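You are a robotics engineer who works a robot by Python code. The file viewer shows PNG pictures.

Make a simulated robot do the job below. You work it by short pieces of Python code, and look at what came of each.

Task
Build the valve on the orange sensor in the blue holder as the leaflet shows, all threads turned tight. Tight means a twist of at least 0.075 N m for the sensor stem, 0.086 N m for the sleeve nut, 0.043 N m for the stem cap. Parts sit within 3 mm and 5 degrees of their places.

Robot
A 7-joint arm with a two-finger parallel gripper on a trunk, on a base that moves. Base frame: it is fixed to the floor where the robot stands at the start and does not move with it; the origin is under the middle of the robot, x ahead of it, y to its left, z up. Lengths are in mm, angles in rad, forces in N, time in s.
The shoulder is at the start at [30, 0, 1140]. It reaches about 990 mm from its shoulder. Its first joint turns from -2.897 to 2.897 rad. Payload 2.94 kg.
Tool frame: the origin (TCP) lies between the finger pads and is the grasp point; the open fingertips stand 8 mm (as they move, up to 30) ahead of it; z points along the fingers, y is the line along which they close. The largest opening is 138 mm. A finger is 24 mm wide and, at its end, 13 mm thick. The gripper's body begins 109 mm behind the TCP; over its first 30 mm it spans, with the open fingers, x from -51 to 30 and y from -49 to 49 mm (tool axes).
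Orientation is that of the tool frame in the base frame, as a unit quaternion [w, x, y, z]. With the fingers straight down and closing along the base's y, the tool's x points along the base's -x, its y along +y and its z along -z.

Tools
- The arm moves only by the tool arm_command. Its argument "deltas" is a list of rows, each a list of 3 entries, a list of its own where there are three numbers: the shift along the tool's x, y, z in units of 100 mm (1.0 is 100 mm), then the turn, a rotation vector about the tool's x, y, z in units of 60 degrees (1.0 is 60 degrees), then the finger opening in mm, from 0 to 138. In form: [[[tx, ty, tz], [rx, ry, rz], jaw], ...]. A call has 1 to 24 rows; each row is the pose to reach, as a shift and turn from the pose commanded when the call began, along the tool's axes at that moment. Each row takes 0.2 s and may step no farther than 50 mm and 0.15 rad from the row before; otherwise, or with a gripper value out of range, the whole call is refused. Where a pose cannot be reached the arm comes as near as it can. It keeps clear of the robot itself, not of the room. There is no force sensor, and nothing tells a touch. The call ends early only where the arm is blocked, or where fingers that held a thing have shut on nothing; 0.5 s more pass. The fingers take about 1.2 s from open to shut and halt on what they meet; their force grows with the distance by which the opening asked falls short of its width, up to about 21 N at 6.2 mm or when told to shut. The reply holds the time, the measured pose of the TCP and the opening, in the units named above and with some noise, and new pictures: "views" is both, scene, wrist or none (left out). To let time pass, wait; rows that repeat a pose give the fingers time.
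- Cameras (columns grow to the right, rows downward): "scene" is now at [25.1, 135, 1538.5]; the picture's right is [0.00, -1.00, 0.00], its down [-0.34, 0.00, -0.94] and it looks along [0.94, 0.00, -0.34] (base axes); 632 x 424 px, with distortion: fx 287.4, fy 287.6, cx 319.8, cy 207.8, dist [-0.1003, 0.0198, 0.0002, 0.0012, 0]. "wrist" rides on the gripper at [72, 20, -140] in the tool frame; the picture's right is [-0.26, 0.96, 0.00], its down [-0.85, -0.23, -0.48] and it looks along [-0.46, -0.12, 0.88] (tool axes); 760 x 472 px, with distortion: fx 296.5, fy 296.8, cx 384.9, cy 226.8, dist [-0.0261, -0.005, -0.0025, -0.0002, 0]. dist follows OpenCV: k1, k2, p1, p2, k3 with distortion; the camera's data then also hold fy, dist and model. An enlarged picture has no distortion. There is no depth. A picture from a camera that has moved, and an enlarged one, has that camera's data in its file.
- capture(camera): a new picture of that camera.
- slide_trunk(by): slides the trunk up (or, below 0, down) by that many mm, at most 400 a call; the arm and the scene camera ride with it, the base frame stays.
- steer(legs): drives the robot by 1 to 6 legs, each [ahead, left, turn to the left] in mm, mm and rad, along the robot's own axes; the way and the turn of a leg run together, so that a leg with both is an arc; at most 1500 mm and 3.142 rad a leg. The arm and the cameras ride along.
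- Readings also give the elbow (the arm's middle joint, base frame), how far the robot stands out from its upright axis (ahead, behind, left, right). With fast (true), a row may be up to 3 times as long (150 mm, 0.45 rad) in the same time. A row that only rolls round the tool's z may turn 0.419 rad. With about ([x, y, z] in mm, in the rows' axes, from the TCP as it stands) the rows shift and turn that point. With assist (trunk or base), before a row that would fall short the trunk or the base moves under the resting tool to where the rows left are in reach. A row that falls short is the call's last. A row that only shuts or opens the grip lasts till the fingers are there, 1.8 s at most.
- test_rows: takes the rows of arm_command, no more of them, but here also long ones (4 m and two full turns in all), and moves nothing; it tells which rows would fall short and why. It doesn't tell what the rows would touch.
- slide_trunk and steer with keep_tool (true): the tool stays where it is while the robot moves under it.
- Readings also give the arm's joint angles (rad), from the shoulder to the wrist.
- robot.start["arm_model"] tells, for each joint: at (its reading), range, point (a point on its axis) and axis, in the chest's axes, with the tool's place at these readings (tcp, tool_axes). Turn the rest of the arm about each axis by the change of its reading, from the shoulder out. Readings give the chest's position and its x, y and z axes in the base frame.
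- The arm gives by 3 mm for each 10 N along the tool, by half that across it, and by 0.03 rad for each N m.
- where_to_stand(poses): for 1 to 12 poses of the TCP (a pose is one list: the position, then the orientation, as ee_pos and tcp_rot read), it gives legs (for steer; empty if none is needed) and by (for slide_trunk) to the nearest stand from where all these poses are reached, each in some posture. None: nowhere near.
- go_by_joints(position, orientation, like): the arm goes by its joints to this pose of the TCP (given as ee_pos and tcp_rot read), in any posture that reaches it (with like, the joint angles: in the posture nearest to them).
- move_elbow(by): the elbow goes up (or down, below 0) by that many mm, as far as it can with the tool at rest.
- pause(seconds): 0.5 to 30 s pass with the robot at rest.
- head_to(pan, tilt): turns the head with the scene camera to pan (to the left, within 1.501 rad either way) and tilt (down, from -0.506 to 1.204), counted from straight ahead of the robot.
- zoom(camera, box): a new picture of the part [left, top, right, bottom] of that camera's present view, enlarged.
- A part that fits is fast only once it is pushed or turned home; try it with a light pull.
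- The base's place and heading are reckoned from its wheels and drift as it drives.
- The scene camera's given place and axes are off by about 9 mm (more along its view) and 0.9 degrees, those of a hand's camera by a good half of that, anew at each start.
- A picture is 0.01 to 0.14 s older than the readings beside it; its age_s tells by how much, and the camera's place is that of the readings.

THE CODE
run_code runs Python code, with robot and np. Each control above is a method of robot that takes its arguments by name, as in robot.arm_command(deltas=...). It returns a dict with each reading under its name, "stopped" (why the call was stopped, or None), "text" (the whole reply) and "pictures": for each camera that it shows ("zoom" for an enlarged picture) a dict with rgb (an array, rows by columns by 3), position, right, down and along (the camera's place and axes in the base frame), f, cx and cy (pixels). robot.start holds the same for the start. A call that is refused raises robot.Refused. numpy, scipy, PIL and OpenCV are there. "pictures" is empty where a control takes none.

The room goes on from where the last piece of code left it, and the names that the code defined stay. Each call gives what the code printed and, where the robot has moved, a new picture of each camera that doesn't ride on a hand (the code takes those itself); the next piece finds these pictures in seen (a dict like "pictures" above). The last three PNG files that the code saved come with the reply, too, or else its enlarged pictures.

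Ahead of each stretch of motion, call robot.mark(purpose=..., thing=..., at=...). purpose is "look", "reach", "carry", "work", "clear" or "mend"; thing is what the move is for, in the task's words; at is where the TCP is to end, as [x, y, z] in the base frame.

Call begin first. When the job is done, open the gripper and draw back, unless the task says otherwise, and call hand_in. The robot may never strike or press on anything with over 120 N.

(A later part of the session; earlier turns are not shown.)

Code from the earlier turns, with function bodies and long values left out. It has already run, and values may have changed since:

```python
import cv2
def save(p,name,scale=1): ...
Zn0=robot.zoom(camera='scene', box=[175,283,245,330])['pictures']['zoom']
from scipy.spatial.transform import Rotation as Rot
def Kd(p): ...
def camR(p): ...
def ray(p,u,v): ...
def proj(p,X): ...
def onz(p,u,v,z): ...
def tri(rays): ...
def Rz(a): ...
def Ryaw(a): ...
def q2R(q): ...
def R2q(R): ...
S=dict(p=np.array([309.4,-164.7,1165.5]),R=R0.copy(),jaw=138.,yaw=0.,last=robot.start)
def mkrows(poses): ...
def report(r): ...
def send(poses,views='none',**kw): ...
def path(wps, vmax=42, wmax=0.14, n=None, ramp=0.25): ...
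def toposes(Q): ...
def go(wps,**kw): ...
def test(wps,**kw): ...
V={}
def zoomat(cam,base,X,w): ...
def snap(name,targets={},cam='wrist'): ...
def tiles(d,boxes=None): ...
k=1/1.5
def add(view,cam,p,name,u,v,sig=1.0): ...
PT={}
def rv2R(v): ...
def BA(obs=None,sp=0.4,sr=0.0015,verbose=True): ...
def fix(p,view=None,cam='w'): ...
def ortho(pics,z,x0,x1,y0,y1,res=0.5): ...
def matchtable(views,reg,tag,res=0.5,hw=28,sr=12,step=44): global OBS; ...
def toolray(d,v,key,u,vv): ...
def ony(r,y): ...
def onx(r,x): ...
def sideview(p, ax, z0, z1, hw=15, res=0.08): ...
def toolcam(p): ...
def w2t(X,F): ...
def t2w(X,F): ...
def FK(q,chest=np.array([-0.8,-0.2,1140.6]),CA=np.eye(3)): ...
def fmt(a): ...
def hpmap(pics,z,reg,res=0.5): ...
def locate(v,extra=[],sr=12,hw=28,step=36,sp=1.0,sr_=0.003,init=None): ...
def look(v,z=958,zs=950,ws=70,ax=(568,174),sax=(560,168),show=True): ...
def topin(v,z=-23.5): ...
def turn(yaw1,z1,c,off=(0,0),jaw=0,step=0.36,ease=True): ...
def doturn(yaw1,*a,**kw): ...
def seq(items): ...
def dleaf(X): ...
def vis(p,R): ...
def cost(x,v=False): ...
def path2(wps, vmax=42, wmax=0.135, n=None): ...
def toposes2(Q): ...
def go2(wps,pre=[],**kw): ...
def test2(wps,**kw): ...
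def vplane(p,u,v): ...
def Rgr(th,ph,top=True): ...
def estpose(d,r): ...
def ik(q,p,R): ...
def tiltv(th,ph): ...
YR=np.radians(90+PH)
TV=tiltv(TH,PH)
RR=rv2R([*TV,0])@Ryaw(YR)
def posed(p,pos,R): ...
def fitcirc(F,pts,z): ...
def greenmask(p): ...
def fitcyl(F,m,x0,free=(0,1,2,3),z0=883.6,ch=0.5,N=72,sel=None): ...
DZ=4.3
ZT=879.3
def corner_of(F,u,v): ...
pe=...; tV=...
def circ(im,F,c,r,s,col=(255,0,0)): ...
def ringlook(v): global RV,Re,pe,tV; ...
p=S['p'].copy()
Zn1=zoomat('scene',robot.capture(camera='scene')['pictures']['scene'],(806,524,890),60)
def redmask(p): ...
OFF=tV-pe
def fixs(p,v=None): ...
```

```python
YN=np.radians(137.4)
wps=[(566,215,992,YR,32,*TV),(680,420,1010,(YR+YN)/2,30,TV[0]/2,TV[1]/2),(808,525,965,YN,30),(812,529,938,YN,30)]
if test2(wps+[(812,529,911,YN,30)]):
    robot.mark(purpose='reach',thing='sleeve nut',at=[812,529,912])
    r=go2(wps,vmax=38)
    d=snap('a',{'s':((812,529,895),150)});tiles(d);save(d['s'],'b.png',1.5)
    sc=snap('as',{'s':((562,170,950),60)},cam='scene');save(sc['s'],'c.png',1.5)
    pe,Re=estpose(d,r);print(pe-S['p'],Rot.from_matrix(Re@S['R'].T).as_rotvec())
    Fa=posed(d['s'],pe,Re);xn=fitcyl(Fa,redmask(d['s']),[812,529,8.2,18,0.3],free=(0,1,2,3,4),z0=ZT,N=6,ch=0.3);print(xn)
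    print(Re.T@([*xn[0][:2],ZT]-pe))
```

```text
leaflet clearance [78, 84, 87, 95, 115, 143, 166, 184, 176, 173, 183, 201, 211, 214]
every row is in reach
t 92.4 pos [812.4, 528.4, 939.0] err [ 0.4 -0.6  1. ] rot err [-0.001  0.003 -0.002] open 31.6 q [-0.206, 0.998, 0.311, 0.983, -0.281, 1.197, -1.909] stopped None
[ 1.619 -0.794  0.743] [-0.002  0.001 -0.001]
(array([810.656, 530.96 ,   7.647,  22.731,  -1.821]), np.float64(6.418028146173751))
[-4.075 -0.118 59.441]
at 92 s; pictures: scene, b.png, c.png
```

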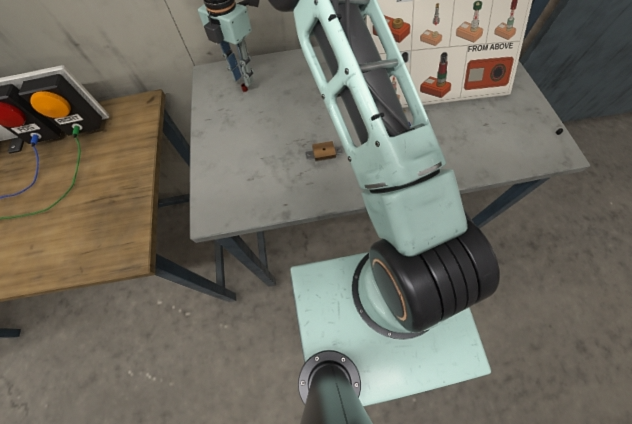

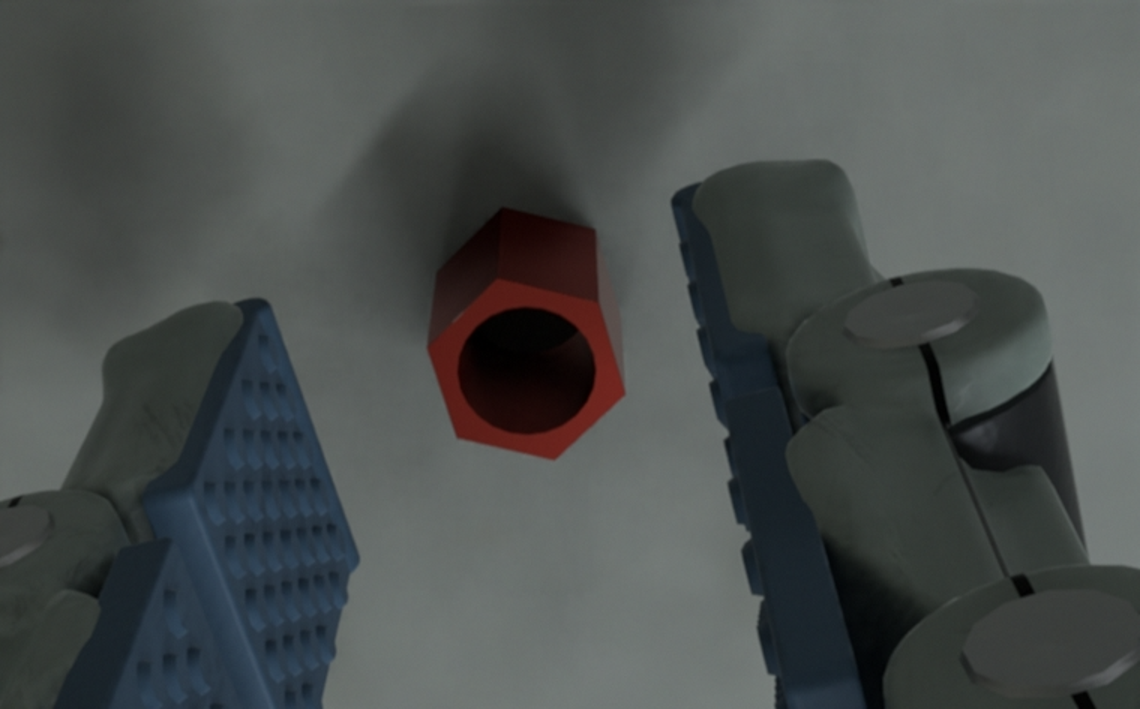

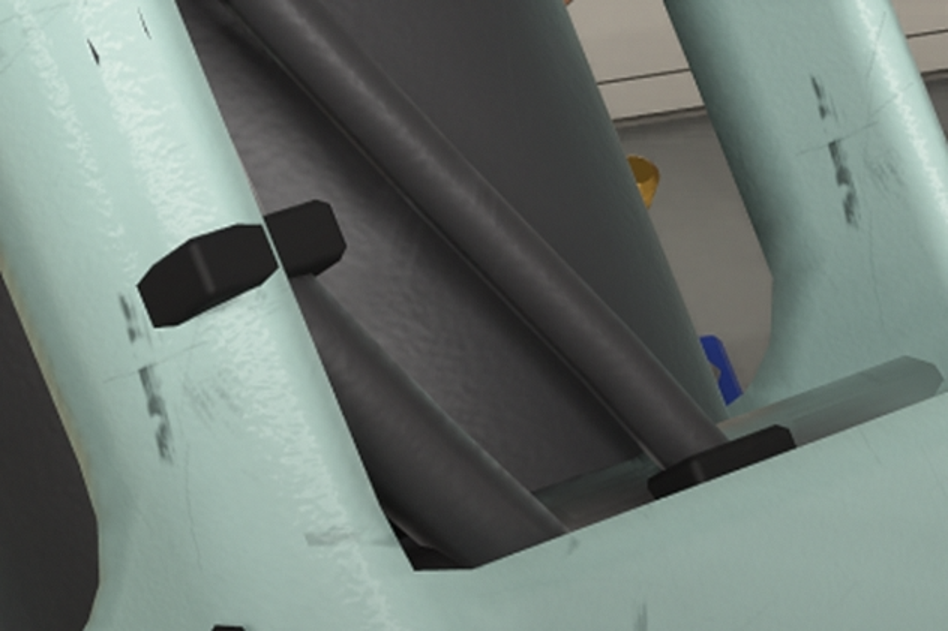

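```python
top=[(498,279),(597,302),(626,394),(556,460),(457,437),(427,349)];bot=[(502,207),(596,229),(437,272)]
Bt=np.array([onz(Fa,u*k,v*k,ZT) for u,v in bot])
for h in (17,18,19):
    Tt=np.array([onz(Fa,u*k,v*k,ZT+h) for u,v in top]);print(h,Tt.mean(0),(Tt[[0,1,5]]-Bt).mean(0),np.linalg.norm(Tt-Tt.mean(0),axis=1).mean(),np.degrees(np.arctan2(*(Tt-Tt.mean(0))[:,[1,0]].T))%60)
Tt=np.array([onz(Fa,u*k,v*k,ZT+18) for u,v in top]);nc=Tt.mean(0);print('in tool',Re.T@(nc-pe))
print(fitcirc(Fa,[(458,371),(527,307),(596,369),(526,434)],ZT+18))
sc=snap('as2',{'s':((806,524,900),60)},cam='scene');save(sc['s'],'c.png',1.5)
```

```text
17 [809.81  532.206 896.3  ] [-0.143  0.386 17.   ] 8.705188476685505 [17.689 18.63  17.895 18.434 17.33  18.357]
18 [810.026 531.834 897.3  ] [ 0.048  0.035 18.   ] 8.656046906529733 [17.689 18.63  17.895 18.434 17.33  18.357]
19 [810.241 531.462 898.3  ] [ 0.239 -0.315 19.   ] 8.606905336373964 [17.689 18.63  17.895 18.434 17.33  18.357]
in tool [-5.122 -0.303 41.44 ]
(array([810.001, 531.845]), np.float64(11.700176535205978))
at 92 s; pictures: c.png
```

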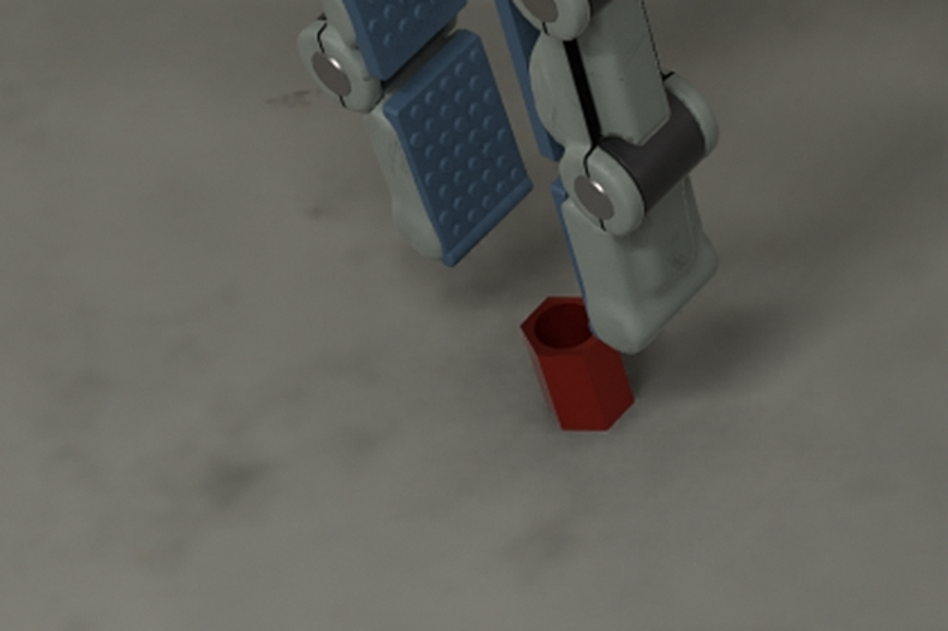

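```python
YN=np.radians(138.1);RN=Ryaw(YN)
pg=np.array([nc[0],nc[1],912.0])-RN@[-0.7,-0.3,0]-[0.8,-0.3,0]
r=go2([(*(pg+[0,0,16]),YN,28),(*pg,YN,26)],vmax=10)
d=snap('b',{'s':((810,532,892),150)});save(d['s'],'b.png',1.5)
pe,Re=estpose(d,r);print(pe-S['p'],Rot.from_matrix(Re@S['R'].T).as_rotvec(),Re.T@(nc-pe))
def holec(p,z):
    T=toolcam(p);u,vv=proj(T,[-0.7,-0.3,z])[0];a=cv2.GaussianBlur(p['rgb'].astype(np.float32),(0,0),1)
    m=(a[...,0]-a[...,1]>0.55*np.percentile((a[...,0]-a[...,1])[int(vv)-70:int(vv)+70,int(u)-70:int(u)+70],92)).astype(np.uint8)
    n,l=cv2.connectedComponents(1-m);mm=(l==l[int(vv),int(u)]).astype(np.uint8)
    c=cv2.findContours(mm,cv2.RETR_EXTERNAL,cv2.CHAIN_APPROX_NONE)[0][0][:,0]
    return fitcirc(T,c[::6]*1.5,z)
zN=(Re.T@(nc-pe))[2];print(holec(d['s'],zN))
```

```text
t 93.5 pos [810.1, 531.3, 911.8] err [ 0.554 -0.143 -0.2  ] rot err [ 0.     0.    -0.005] open 27.7 q [-0.209, 1.025, 0.307, 1.012, -0.29, 1.141, -1.906] stopped None
[ 1.396 -0.714 -0.707] [-0.001 -0.001 -0.005] [-1.443 -0.207 13.991]
(array([-0.191,  0.174]), np.float64(11.391366322992008))
at 93 s; pictures: scene, b.png
```

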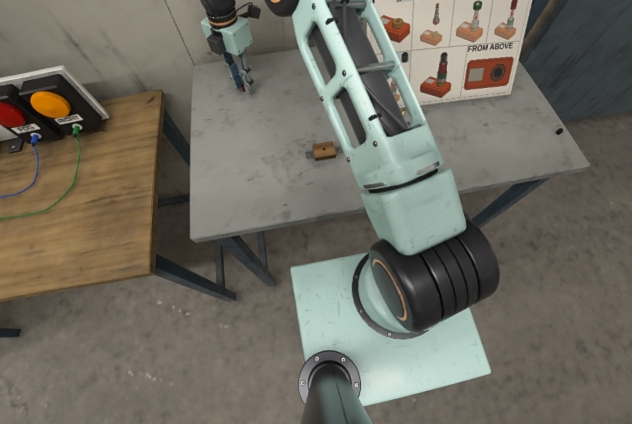

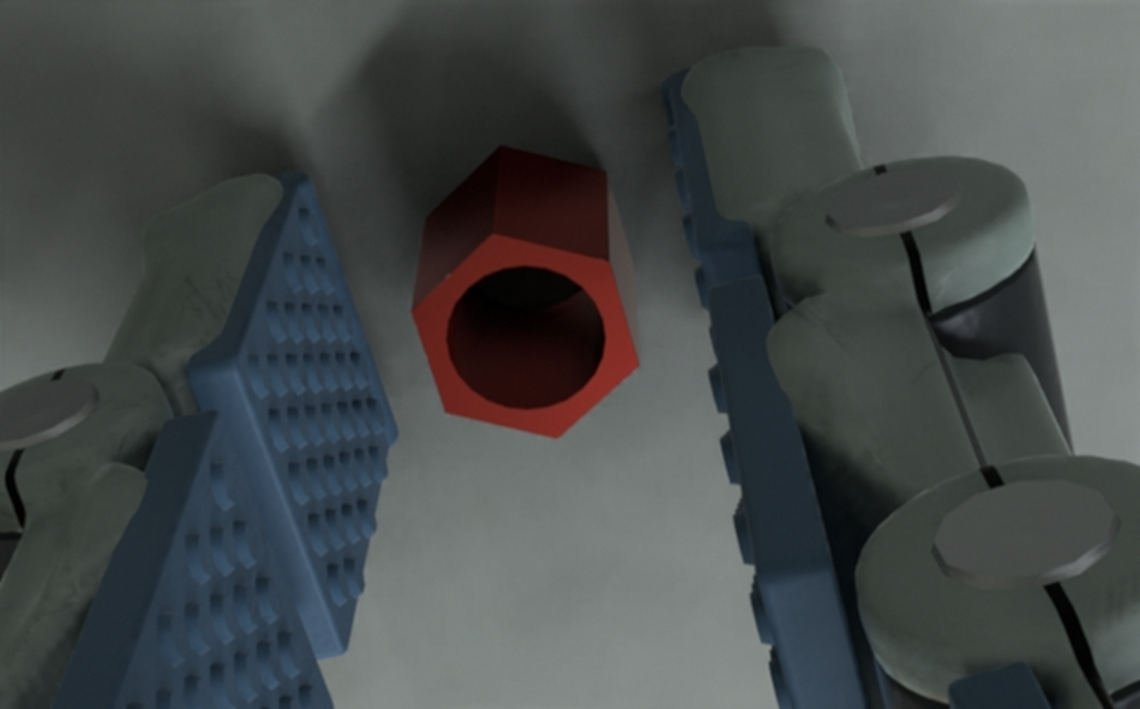

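```python
r=send([(S['p'],RN,0)])
d=snap('c',{'s':((810,532,892),150)})
pe,Re=estpose(d,r);zN=(zN+(Re.T@(nc-pe))[2])/2;print(zN,holec(d['s'],zN))
Y1=np.radians(145)
wps=[(*(S['p']+[0,0,25]),YN,0),(740,440,1000,YN,0),(600,230,1035,Y1,0),(566.6,173.0,1019,Y1,0)]
if 13<r['opening']<16 and test2(wps):
    robot.mark(purpose='carry',thing='sleeve nut',at=[566.6,173,983])
    r=go2(wps,vmax=36)
    d=snap('d',{'s':((567,174,985),150)});tiles(d);save(d['s'],'b.png',1.5)
    sc=snap('ds',{'s':((562,170,975),60)},cam='scene');save(sc['s'],'c.png',1.5)
    pe,Re=estpose(d,r);print(pe-S['p'],Rot.from_matrix(Re@S['R'].T).as_rotvec());tV,RV=locate('d',sp=3,sr_=0.006,sr=16);print(r['text'])
```

```text
t 94.0 pos [810.1, 531.2, 911.9] err [ 0.554 -0.243 -0.1  ] rot err [ 0.     0.    -0.005] open 15.5 q [-0.209, 1.026, 0.307, 1.012, -0.29, 1.141, -1.906] stopped None
13.927121813221149 (array([-6.398,  1.188]), np.float64(81.92075191071189))
leaflet clearance [213, 192, 161, 130, 103, 86, 82, 85, 92, 93, 91, 98, 103]
every row is in reach
t 97.5 pos [565.2, 171.6, 1019.4] err [-1.4 -1.4  0.4] rot err [ 0.     0.    -0.005] open 15.5 q [0.606, 0.188, 0.286, 2.08, -0.068, 0.881, -2.801] stopped None
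[ 0.361 -1.213  1.273] [-0.    -0.001 -0.005]
d n 537 med 0.15 tcp [ 567.911  173.669 1020.119] minus cmd [1.311 0.669 1.119] rot [ 0.832 -2.521 -6.06 ]
time_s: 97.5
ee_pos: [565.2, 171.6, 1019.4]
tcp_rot: [0.0, 0.953, -0.303, 0.0]
opening: 15.5
joint angles: [0.606, 0.188, 0.286, 2.08, -0.068, 0.881, -2.801]
elbow: [284.3, 254.4, 1486.6]
joints allow a turn about the tool's z of: [5.934, -0.175]
trunk travel left (down, up): [-361.0, 92.0]
robot x, y, heading: [168.6, 301.3, 0.0]
stands out: [466.0, 283.0, 283.0, 283.0]
chest position: [169.4, 301.7, 1140.8]
chest axes: [[1.0, 0.0039, 0.0], [-0.0039, 1.0, -0.0001], [0.0, 0.0001, 1.0]]
head pan, tilt: [-0.199, 1.15]
at 97 s; pictures: scene, b.png, c.png
```

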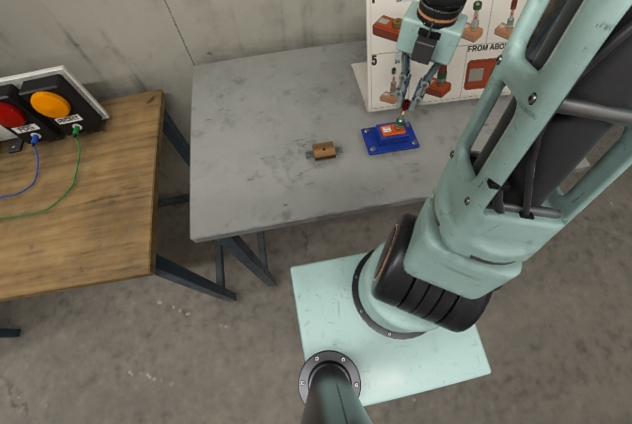

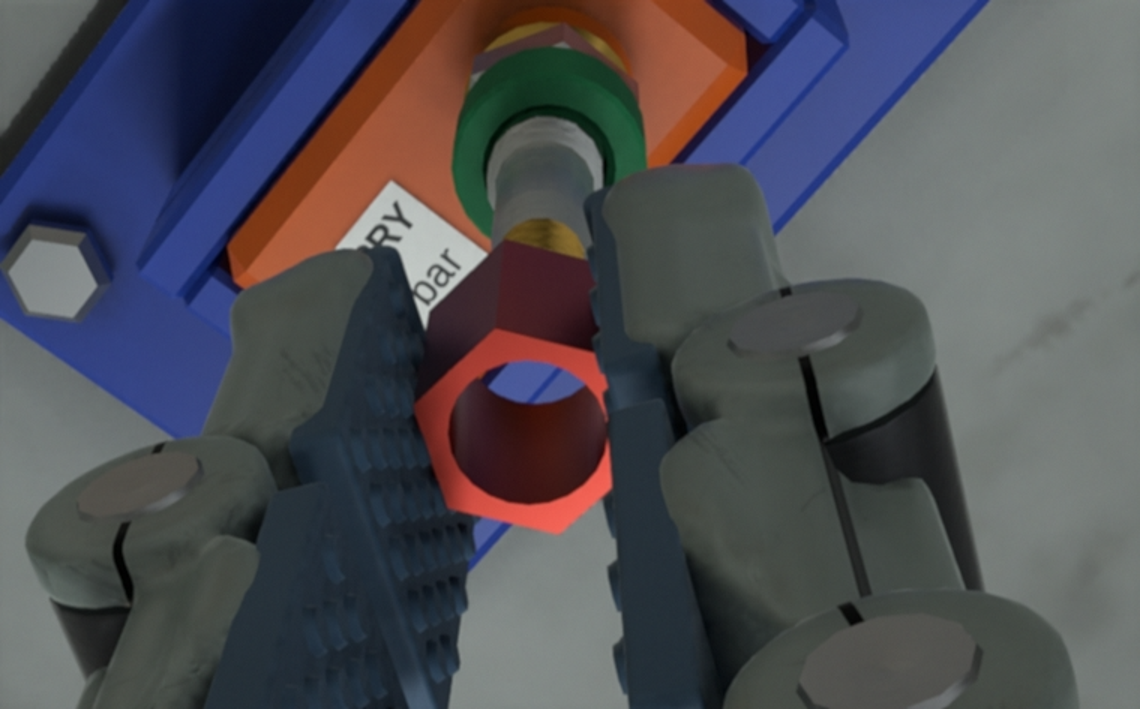

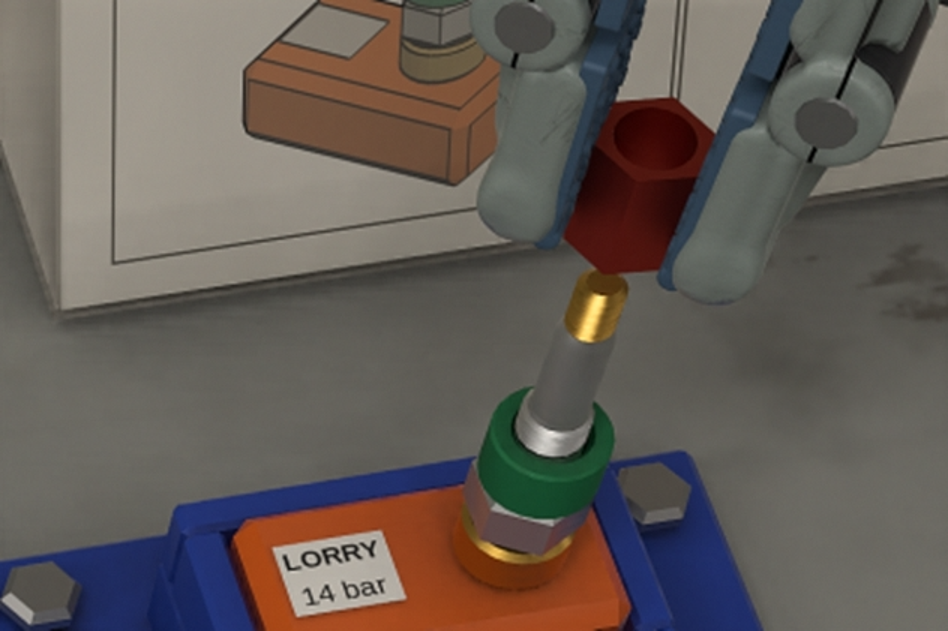

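```python
dv=V['d'];Fd_=fix(dv['s'],'d');Fs2=fixs(V['ds']['s'])
print('ring top',fitcirc(Fd_,[(452,168),(647,160),(470,222),(550,78)],946.5),'thread',fitcirc(Fd_,[(487,178),(602,172),(546,126)],951))
hc_,dia=fitcirc(toolcam(dv['s']),[(449,433),(607,431),(529,361),(527,503)],15);print(hc_,dia)
def shifted(F,X,u,v):
    q=dict(F);o=np.array([u,v])*k-proj(F,X)[0];q['cx']=F['cx']+o[0];q['cy']=F['cy']+o[1];return q
Fs3=shifted(Fs2,PT['bBL'],38,588);print('bBR',proj(Fs3,PT['bBR'])*1.5,'stem top',onz(Fs3,605*k,283*k,977.8))
print('nut top',tri([ray(Fd_,528*k,432*k),ray(Fs3,656*k,140*k)]),tV+RV@[*hc_,15])
```

```text
ring top (array([566.729, 174.259]), np.float64(18.804267383693684)) thread (array([567.453, 174.042]), np.float64(10.992873117783697))
[-0.916 -0.437] 11.622599945128181
bBR [[651.261 491.274]] stem top [566.994 173.682 977.8  ]
nut top (array([ 567.381,  174.008, 1005.502]), [np.float64(0.41070059632417383), np.float64(0.4107005963243926)]) [ 567.455  174.568 1005.119]
at 97 s; pictures: none, as the robot has not moved
```

```python
p=S['p']+[-0.2,-0.9,0]
r=go2([(*(p-[0,0,8]),Y1,0),(*(p-[0,0,32]),Y1,0)],vmax=8)
def nutlook(v,z=None,show=True,ws=60):
    global pe,Re,tV,RV
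    z=z or S['p'][2]-20
    d=snap(v,{'s':((567,173,z),150)});tiles(d)
    sc=snap(v+'s',{'s':((562,170,965),ws)},cam='scene')
    if show: save(d['s'],'b.png',1.5);save(sc['s'],'c.png',1.5)
    pe,Re=estpose(d,S['last']);print('readings - cmd',pe-S['p']);tV,RV=locate(v,sp=3,sr_=0.008,sr=14,init=None)
nutlook('e');print('nut bottom',tV+RV@[*hc_,33])
```

```text
t 98.9 pos [566.9, 171.4, 986.6] err [ 0.5 -0.7 -0.4] rot err [ 0.002 -0.001 -0.005] open 15.5 q [0.595, 0.25, 0.279, 2.117, -0.096, 0.787, -2.779] stopped None
readings - cmd [ 0.822 -0.385 -0.57 ]
e n 535 med 0.16 tcp [567.803 173.156 987.135] minus cmd [1.403 1.056 0.135] rot [-0.883  0.298 -5.932]
nut bottom [567.299 174.014 954.135]
at 99 s; pictures: scene, b.png, c.png
```

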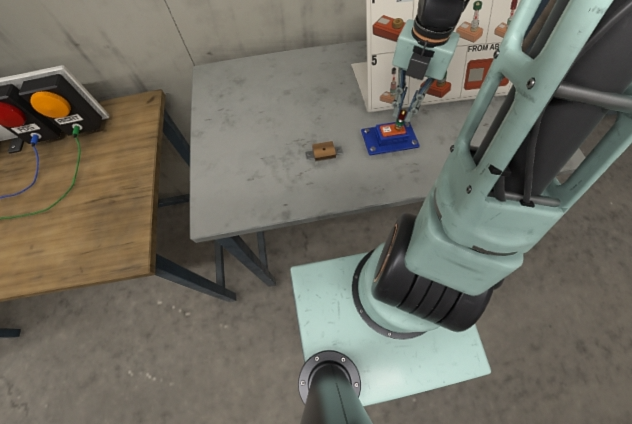

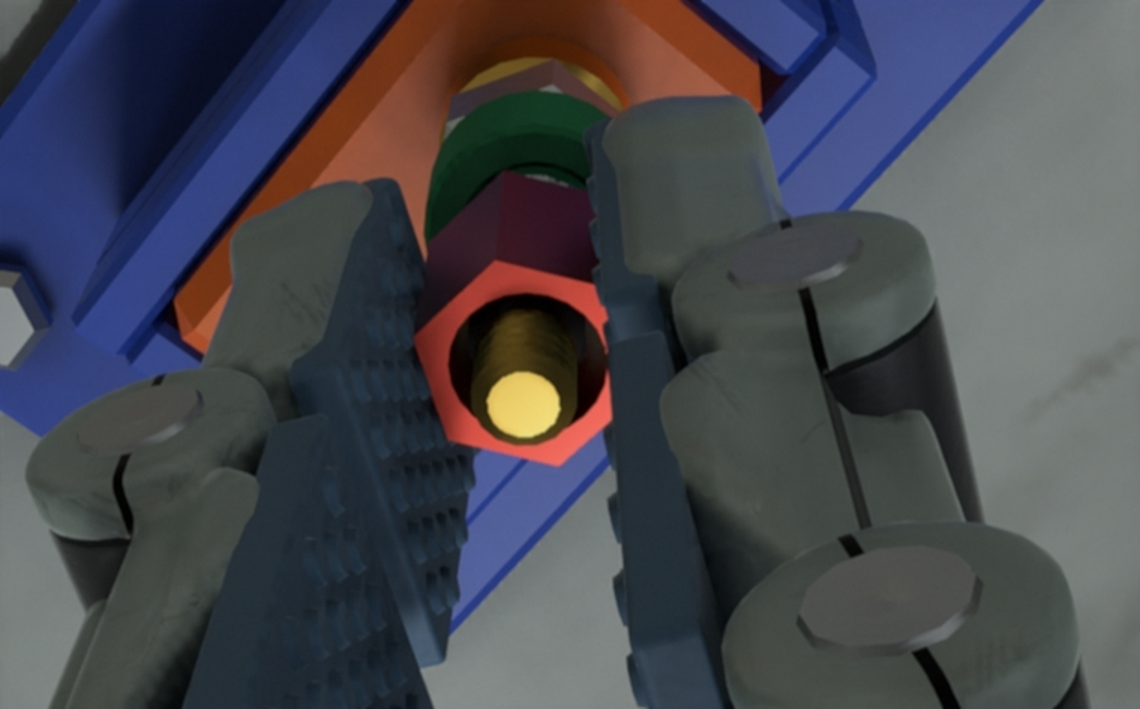

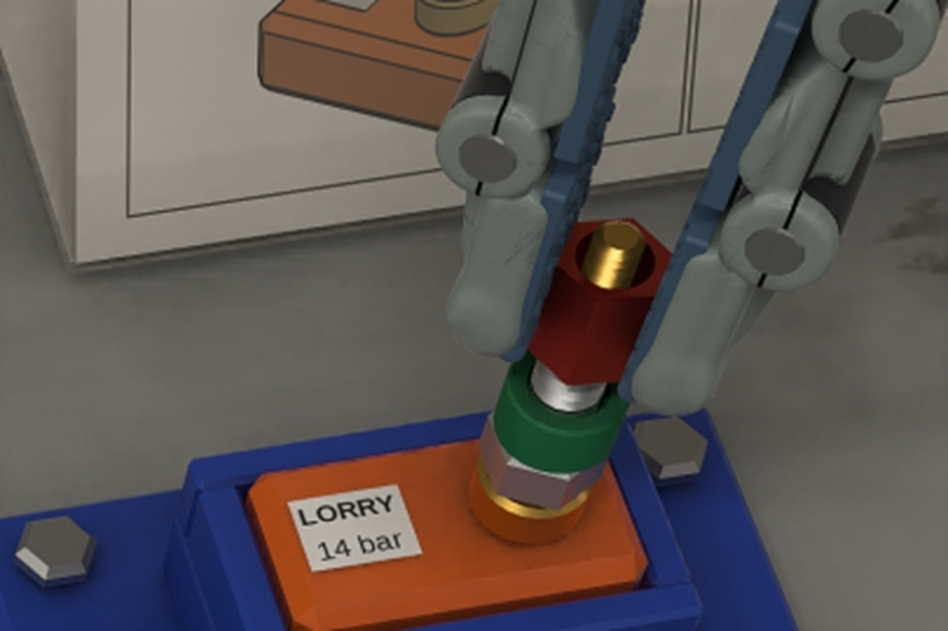

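```python
p=S['p'].copy();p[2]=981.3
r=go2([(*p,Y1,0)],n=4)
nutlook('f');print('nut bottom',tV+RV@[*hc_,33]);print(r['text'])
CN=tuple((S['p']+S['R']@[-0.3,-0.1,0])[:2]);print(CN)
for a in (-195,-205,-215): print(a,robot.test_rows(deltas=mkrows(turn(np.radians(a),981,CN,(-0.3,-0.1))))['text'])
```

```text
t 100.0 pos [565.7, 172.0, 982.5] err [-0.7 -0.1  1.2] rot err [ 0.001 -0.003 -0.005] open 15.5 q [0.597, 0.255, 0.279, 2.124, -0.096, 0.773, -2.779] stopped None
readings - cmd [-0.083  0.124  1.522]
f n 539 med 0.16 tcp [567.233 174.21  982.879] minus cmd [0.833 2.11  1.579] rot [-0.441 -4.513 -6.621]
nut bottom [566.888 175.081 949.877]
time_s: 100.0
ee_pos: [565.7, 172.0, 982.5]
tcp_rot: [-0.001, 0.953, -0.303, 0.001]
opening: 15.5
joint angles: [0.597, 0.255, 0.279, 2.124, -0.096, 0.773, -2.779]
elbow: [309.0, 239.9, 1479.9]
joints allow a turn about the tool's z of: [6.283, -1.047]
trunk travel left (down, up): [-361.0, 92.0]
robot x, y, heading: [168.6, 301.3, 0.0]
stands out: [465.0, 283.0, 283.0, 283.0]
chest position: [169.2, 301.9, 1140.9]
chest axes: [[1.0, 0.004, 0.0003], [-0.004, 1.0, -0.0003], [-0.0003, 0.0003, 1.0]]
head pan, tilt: [-0.199, 1.15]
(np.float64(566.2116120303484), np.float64(172.35398813533422))
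-195 every row is in reach
-205 every row is in reach
-215 every row is in reach
at 100 s; pictures: scene, b.png, c.png
```

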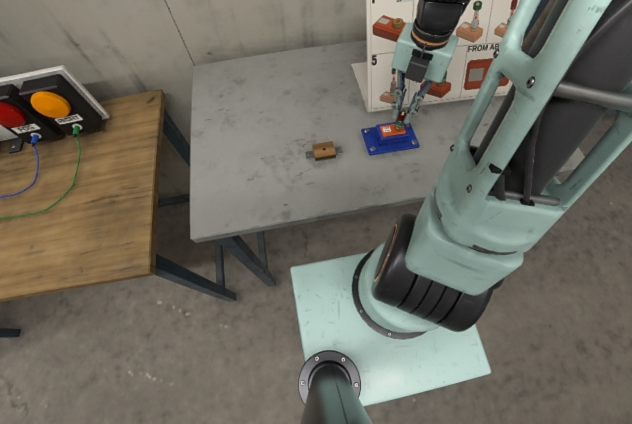

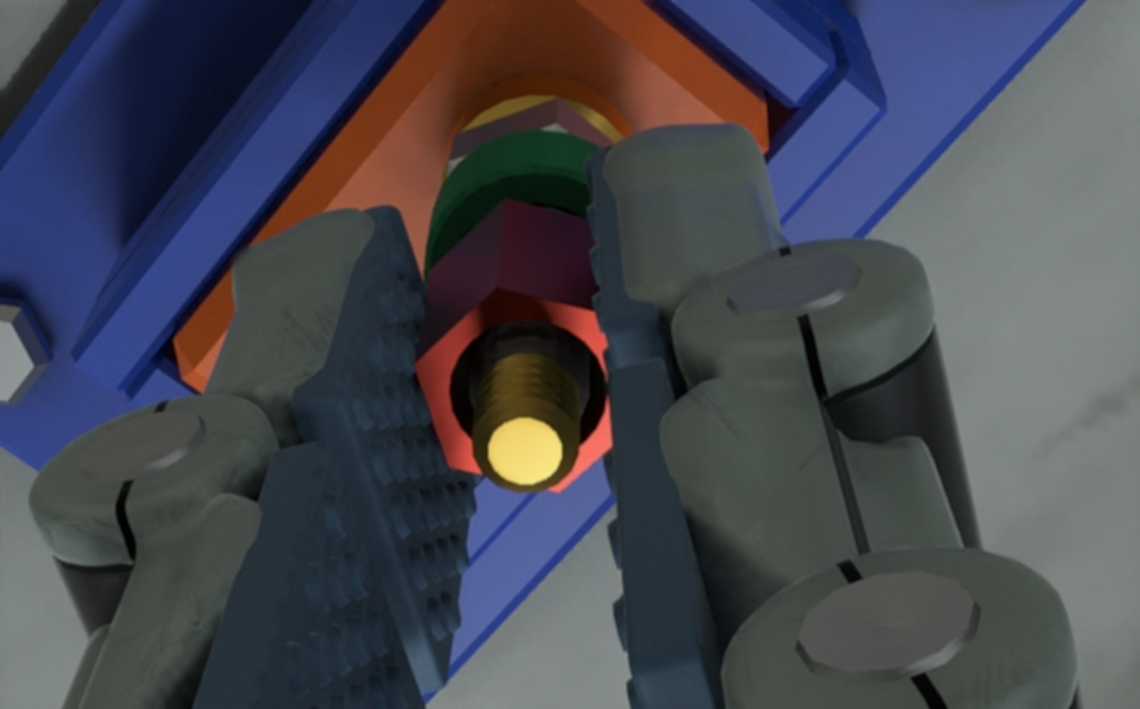

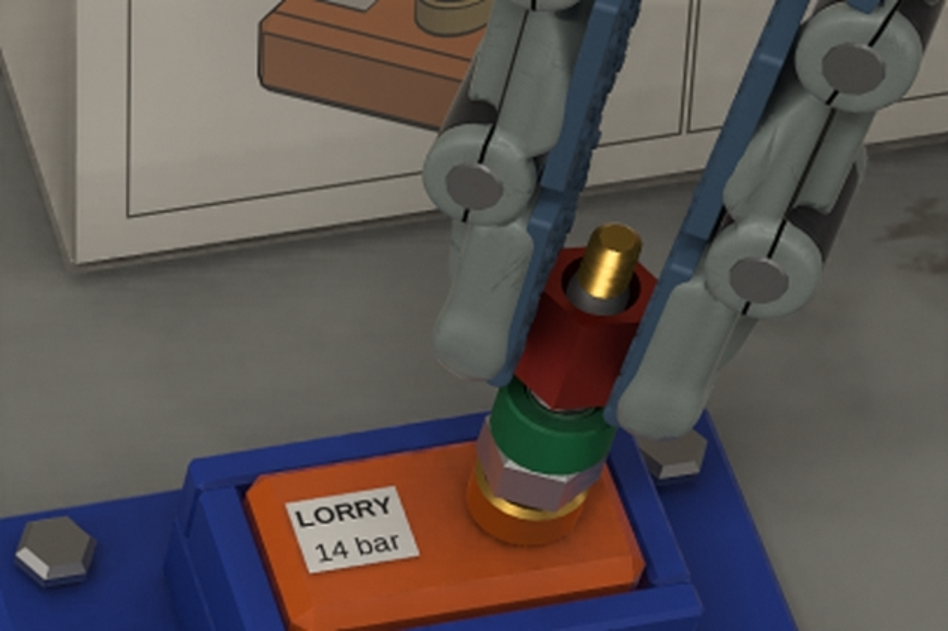

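```python
robot.mark(purpose='work',thing='sleeve nut',at=[566.3,172.2,979.5])
CN=(566.3,172.1);Y2=Y1-2*np.pi
r=seq([('turn',Y2,980.2,CN,0,(-0.3,-0.1))])
nutlook('g');print('nut bottom',tV+RV@[*hc_,33]);print(r['text'])
```

```text
t 103.8 pos [567.1, 172.4, 982.5] err [0.612 0.554 2.3  ] rot err [ 0.003 -0.003  0.003] open 15.5 q [-0.466, 0.382, -0.942, 2.128, 0.428, 0.827, 3.014] stopped None
readings - cmd [0.306 0.359 1.856]
g n 522 med 0.16 tcp [567.144 173.739 981.902] minus cmd [0.656 1.893 1.702] rot [ 0.048 -5.697 13.982]
nut bottom [566.82  174.618 948.899]
time_s: 103.8
ee_pos: [567.1, 172.4, 982.5]
tcp_rot: [-0.002, 0.954, -0.299, 0.001]
opening: 15.5
joint angles: [-0.466, 0.382, -0.942, 2.128, 0.428, 0.827, 3.014]
elbow: [347.8, 347.6, 1468.2]
joints allow a turn about the tool's z of: [0.524, -6.283]
trunk travel left (down, up): [-361.0, 92.0]
robot x, y, heading: [168.6, 301.3, 0.0]
stands out: [465.0, 283.0, 283.0, 283.0]
chest position: [169.3, 302.1, 1141.0]
chest axes: [[1.0, 0.0038, 0.0002], [-0.0038, 1.0, -0.0004], [-0.0002, 0.0004, 1.0]]
head pan, tilt: [-0.199, 1.15]
at 104 s; pictures: scene, b.png, c.png
```

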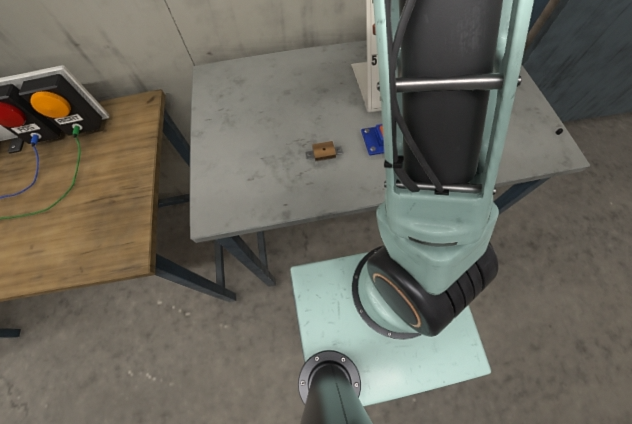

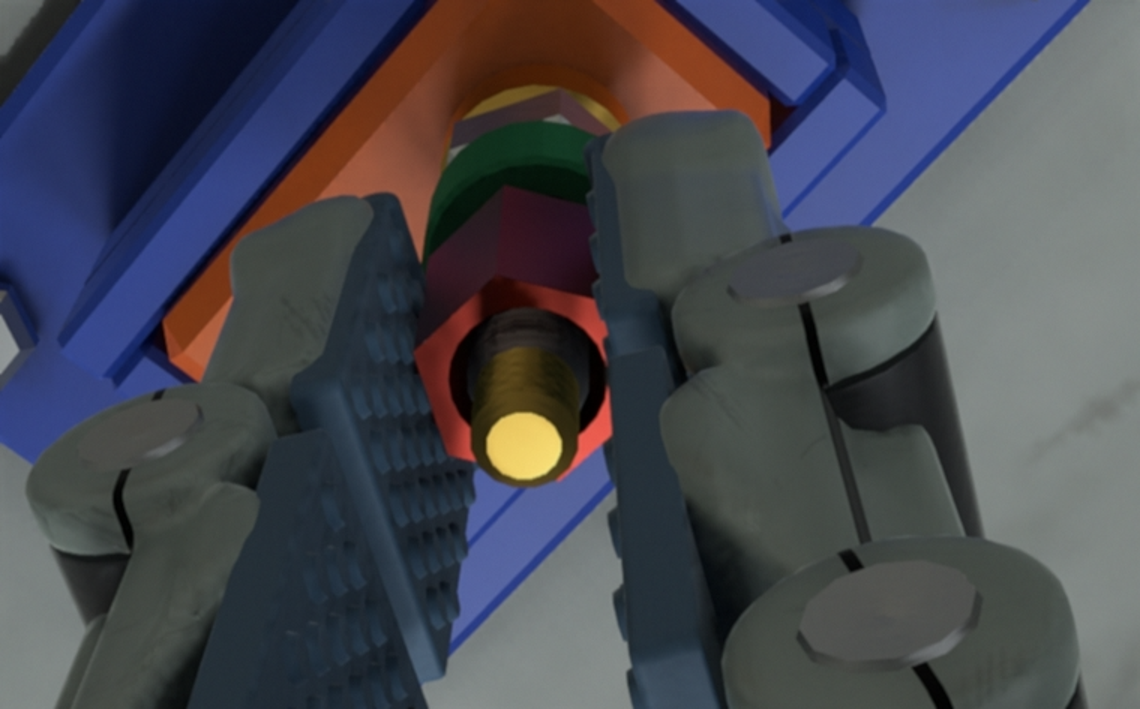

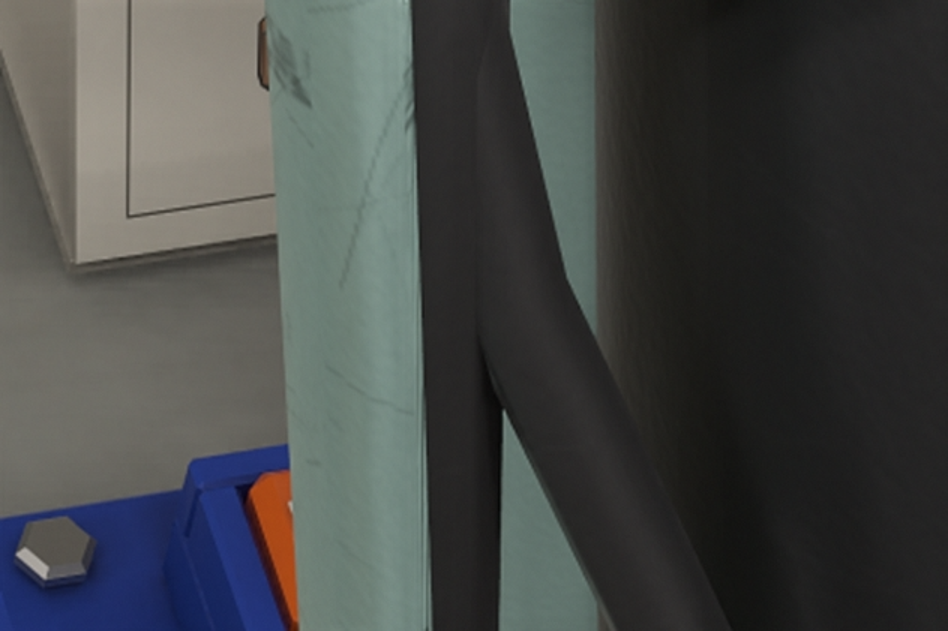

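```python
r=seq([('jaw',28),('turn',Y1,981.8,CN,28),('jaw',0)])
if not r['stopped'] and 14.5<r['opening']<16.2:
    o0=r['opening'];sc=snap('h0s',{'s':((562,170,965),60)},cam='scene');save(sc['s'],'a.png',1.5)
    r=seq([('turn',Y2,980.5,CN,0)])
    nutlook('h',show=False);save(V['h']['s'],'b.png',1.5)
```

```text
t 108.7 pos [565.7, 172.1, 981.4] err [-0.6  0.  -0.4] rot err [-0.002  0.001  0.003] open 15.5 q [0.517, 0.253, 0.192, 2.126, -0.072, 0.768, -2.81] stopped None
t 112.6 pos [566.2, 172.4, 979.6] err [-0.1  0.3 -0.9] rot err [ 0.003  0.001 -0.   ] open 15.5 q [-0.553, 0.443, -1.061, 2.128, 0.52, 0.857, 2.934] stopped None
readings - cmd [-0.014 -0.412 -0.664]
h n 517 med 0.16 tcp [566.963 173.712 980.377] minus cmd [ 0.663  1.612 -0.123] rot [ 1.077 -2.502 -1.028]
at 113 s; pictures: scene, a.png, b.png
```

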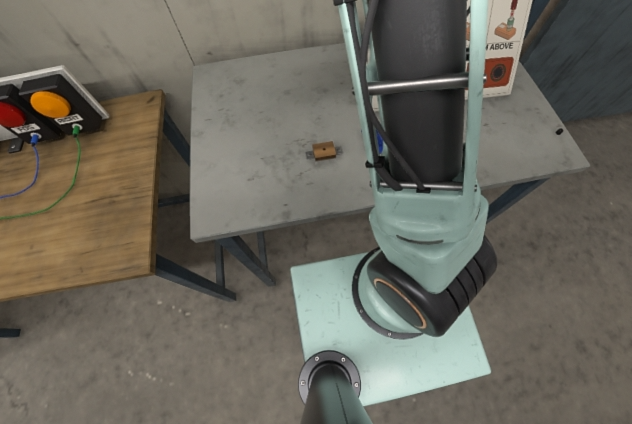

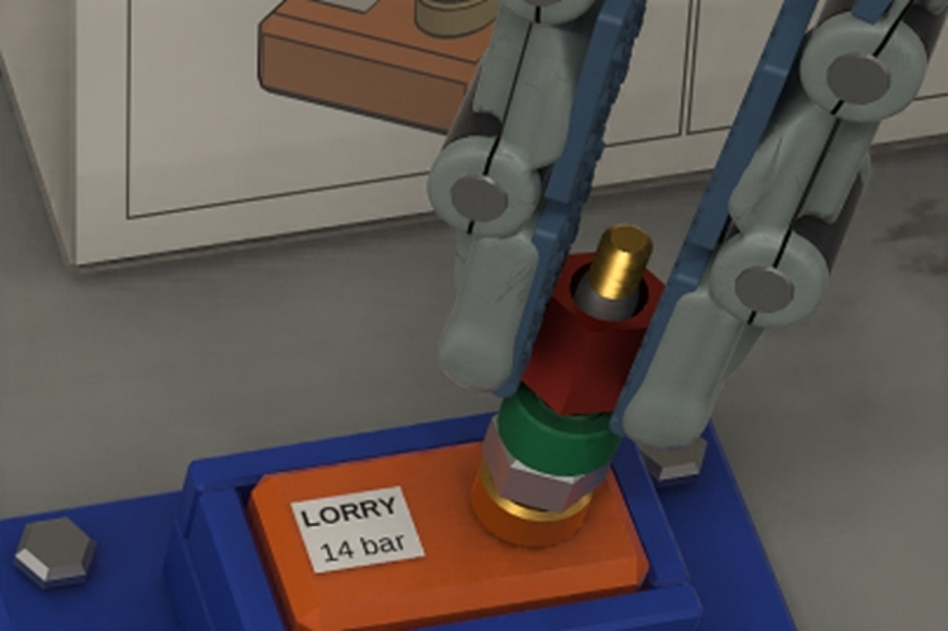

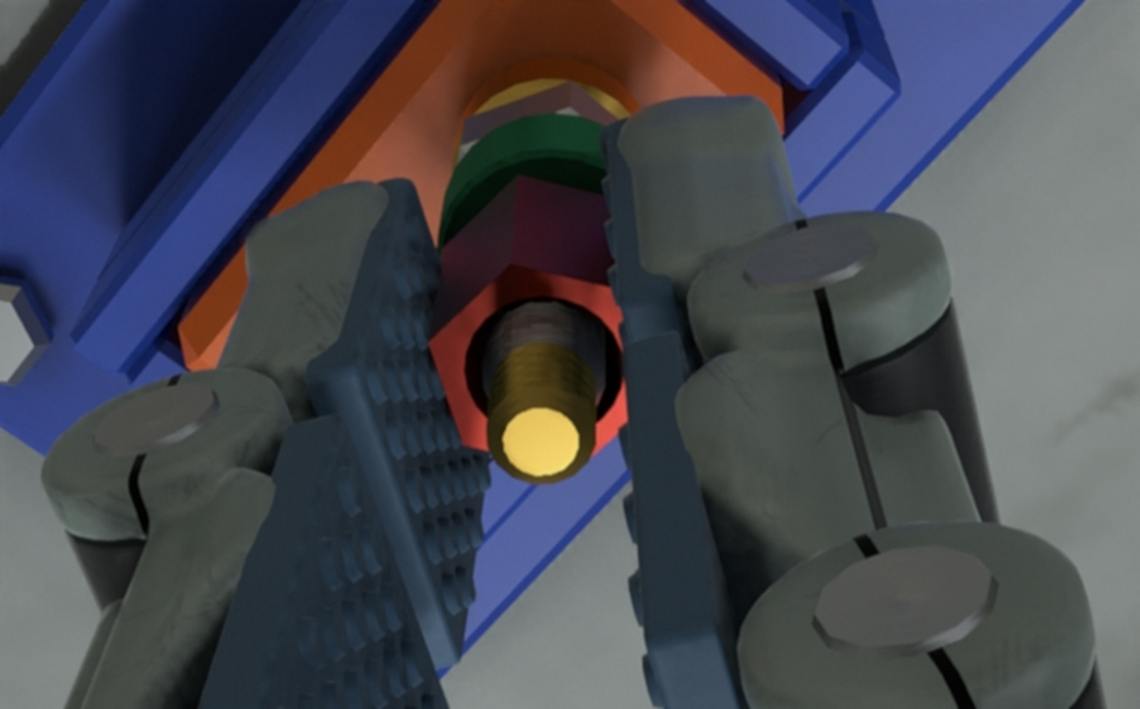

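```python
r=seq([('jaw',28),('turn',Y1,980.9,CN,28),('jaw',0)])
if not r['stopped'] and 14.5<r['opening']<16.2:
    o0=r['opening'];sc=snap('i0s',{'s':((562,170,965),60)},cam='scene');save(sc['s'],'a.png',1.5)
    r=seq([('turn',Y2,979.6,CN,0)])
    nutlook('i',show=False);save(V['i']['s'],'b.png',1.5)
```

```text
t 117.3 pos [566.3, 172.4, 979.9] err [ 0.   0.3 -1. ] rot err [-0.003  0.003 -0.   ] open 15.5 q [0.461, 0.253, 0.133, 2.124, -0.054, 0.768, -2.822] stopped None
t 121.1 pos [566.2, 172.8, 979.3] err [-0.1  0.7 -0.3] rot err [-0.001 -0.004 -0.003] open 15.5 q [-0.602, 0.485, -1.129, 2.129, 0.579, 0.876, 2.885] stopped None
readings - cmd [0.483 0.416 0.714]
i n 518 med 0.16 tcp [566.86  173.638 979.907] minus cmd [0.56  1.538 0.307] rot [ 0.826 -6.001 10.862]
at 121 s; pictures: scene, a.png, b.png
```

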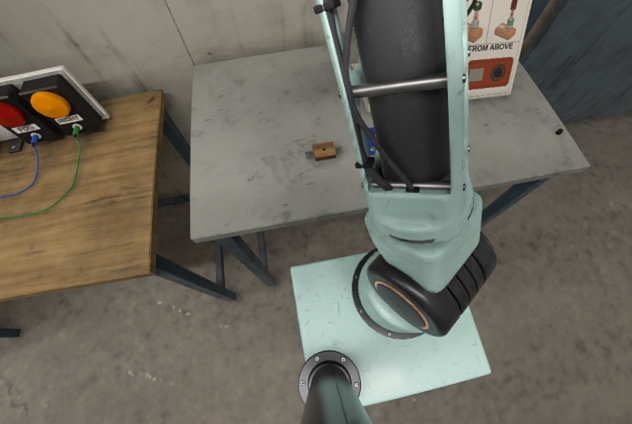

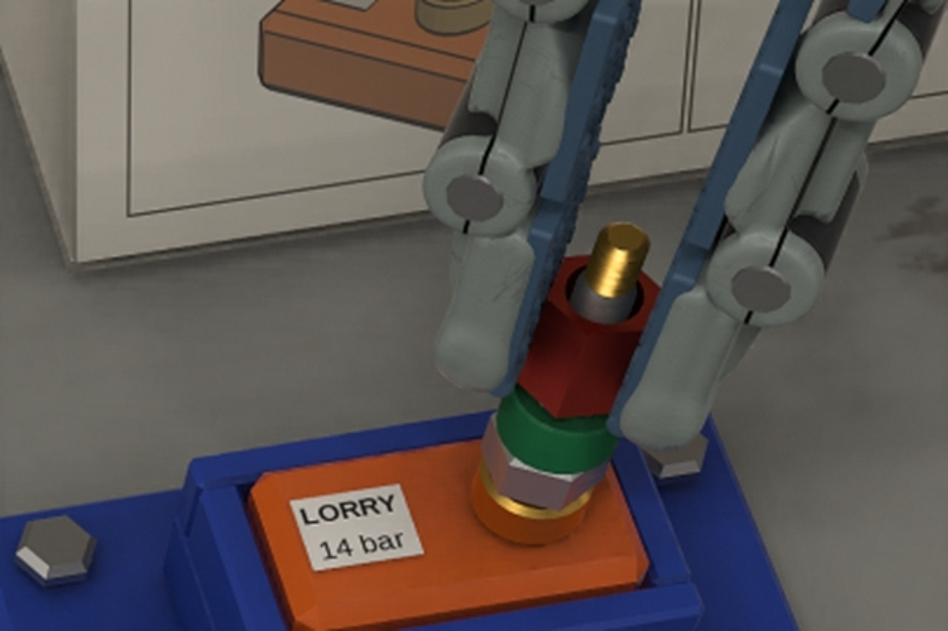

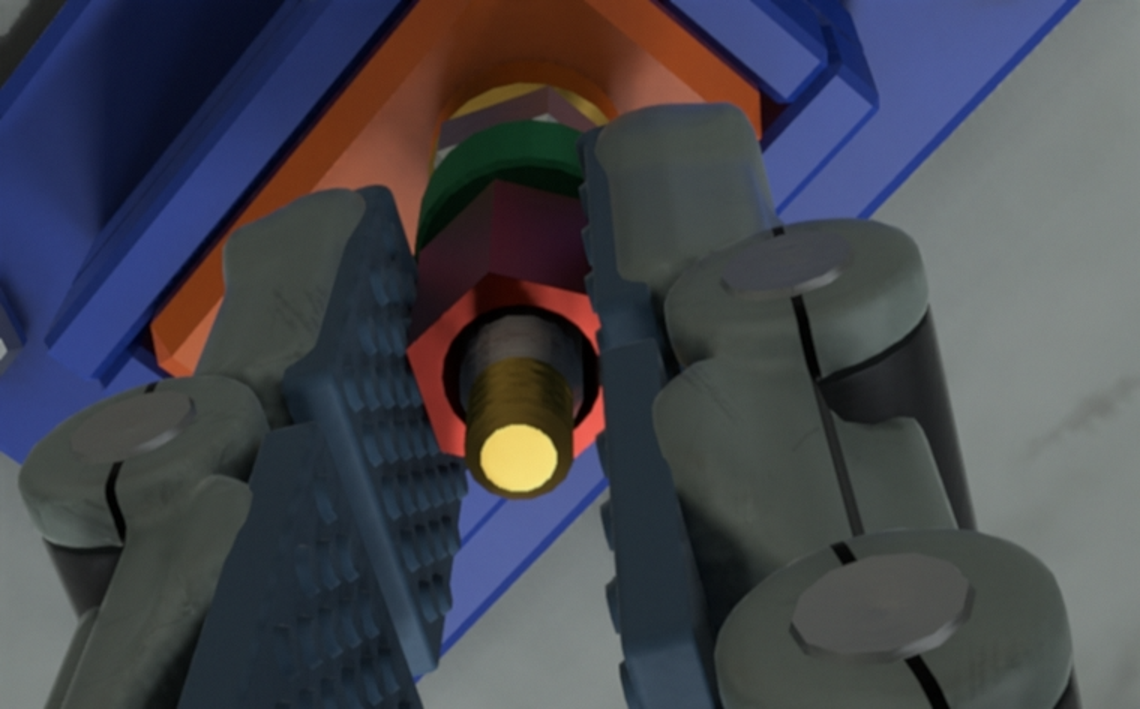

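```python
r=seq([('jaw',28),('turn',Y1,980.0,CN,28),('jaw',0)])
if not r['stopped'] and 14.5<r['opening']<16.2:
    o0=r['opening'];sc=snap('j0s',{'s':((562,170,965),60)},cam='scene');save(sc['s'],'a.png',1.5)
    for deg in (40,125,210,290,360):
        r=seq([('turn',Y1-np.radians(deg),979.8-deg/360,CN,0)])
        if r['stopped'] or abs(r['opening']-o0)>0.4: break
    print(deg);nutlook('j')
```

```text
t 125.8 pos [566.5, 172.3, 979.3] err [ 0.2  0.2 -0.7] rot err [-0.003  0.003  0.003] open 15.5 q [0.419, 0.253, 0.086, 2.126, -0.035, 0.764, -2.841] stopped None
t 126.9 pos [566.2, 172.4, 979.2] err [-0.1    0.3   -0.489] rot err [-0.002 -0.003 -0.001] open 15.5 q [0.325, 0.251, -0.023, 2.128, 0.005, 0.763, -2.178] stopped None
t 128.3 pos [565.9, 172.5, 978.5] err [-0.4    0.4   -0.953] rot err [ 0.001 -0.006 -0.003] open 15.5 q [0.122, 0.258, -0.253, 2.131, 0.098, 0.761, -0.777] stopped None
t 129.6 pos [565.9, 172.2, 979.6] err [-0.4    0.1    0.383] rot err [ 0.002 -0.001 -0.004] open 15.5 q [-0.141, 0.29, -0.55, 2.126, 0.218, 0.778, 0.599] stopped None
t 130.9 pos [565.9, 172.0, 979.4] err [-0.4   -0.1    0.406] rot err [ 0.003 -0.001 -0.003] open 15.5 q [-0.372, 0.347, -0.822, 2.128, 0.36, 0.803, 1.862] stopped None
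t 132.2 pos [565.6, 171.1, 980.1] err [-0.7 -1.   1.3] rot err [ 0.004 -0.001 -0.001] open 15.5 q [-0.611, 0.504, -1.15, 2.126, 0.606, 0.894, 2.859] stopped None
360
readings - cmd [-0.268 -0.51   0.182]
j n 518 med 0.16 tcp [567.552 173.126 979.206] minus cmd [1.252 1.026 0.406] rot [ 5.014  0.301 12.751]
at 132 s; pictures: scene, a.png, b.png, c.png
```

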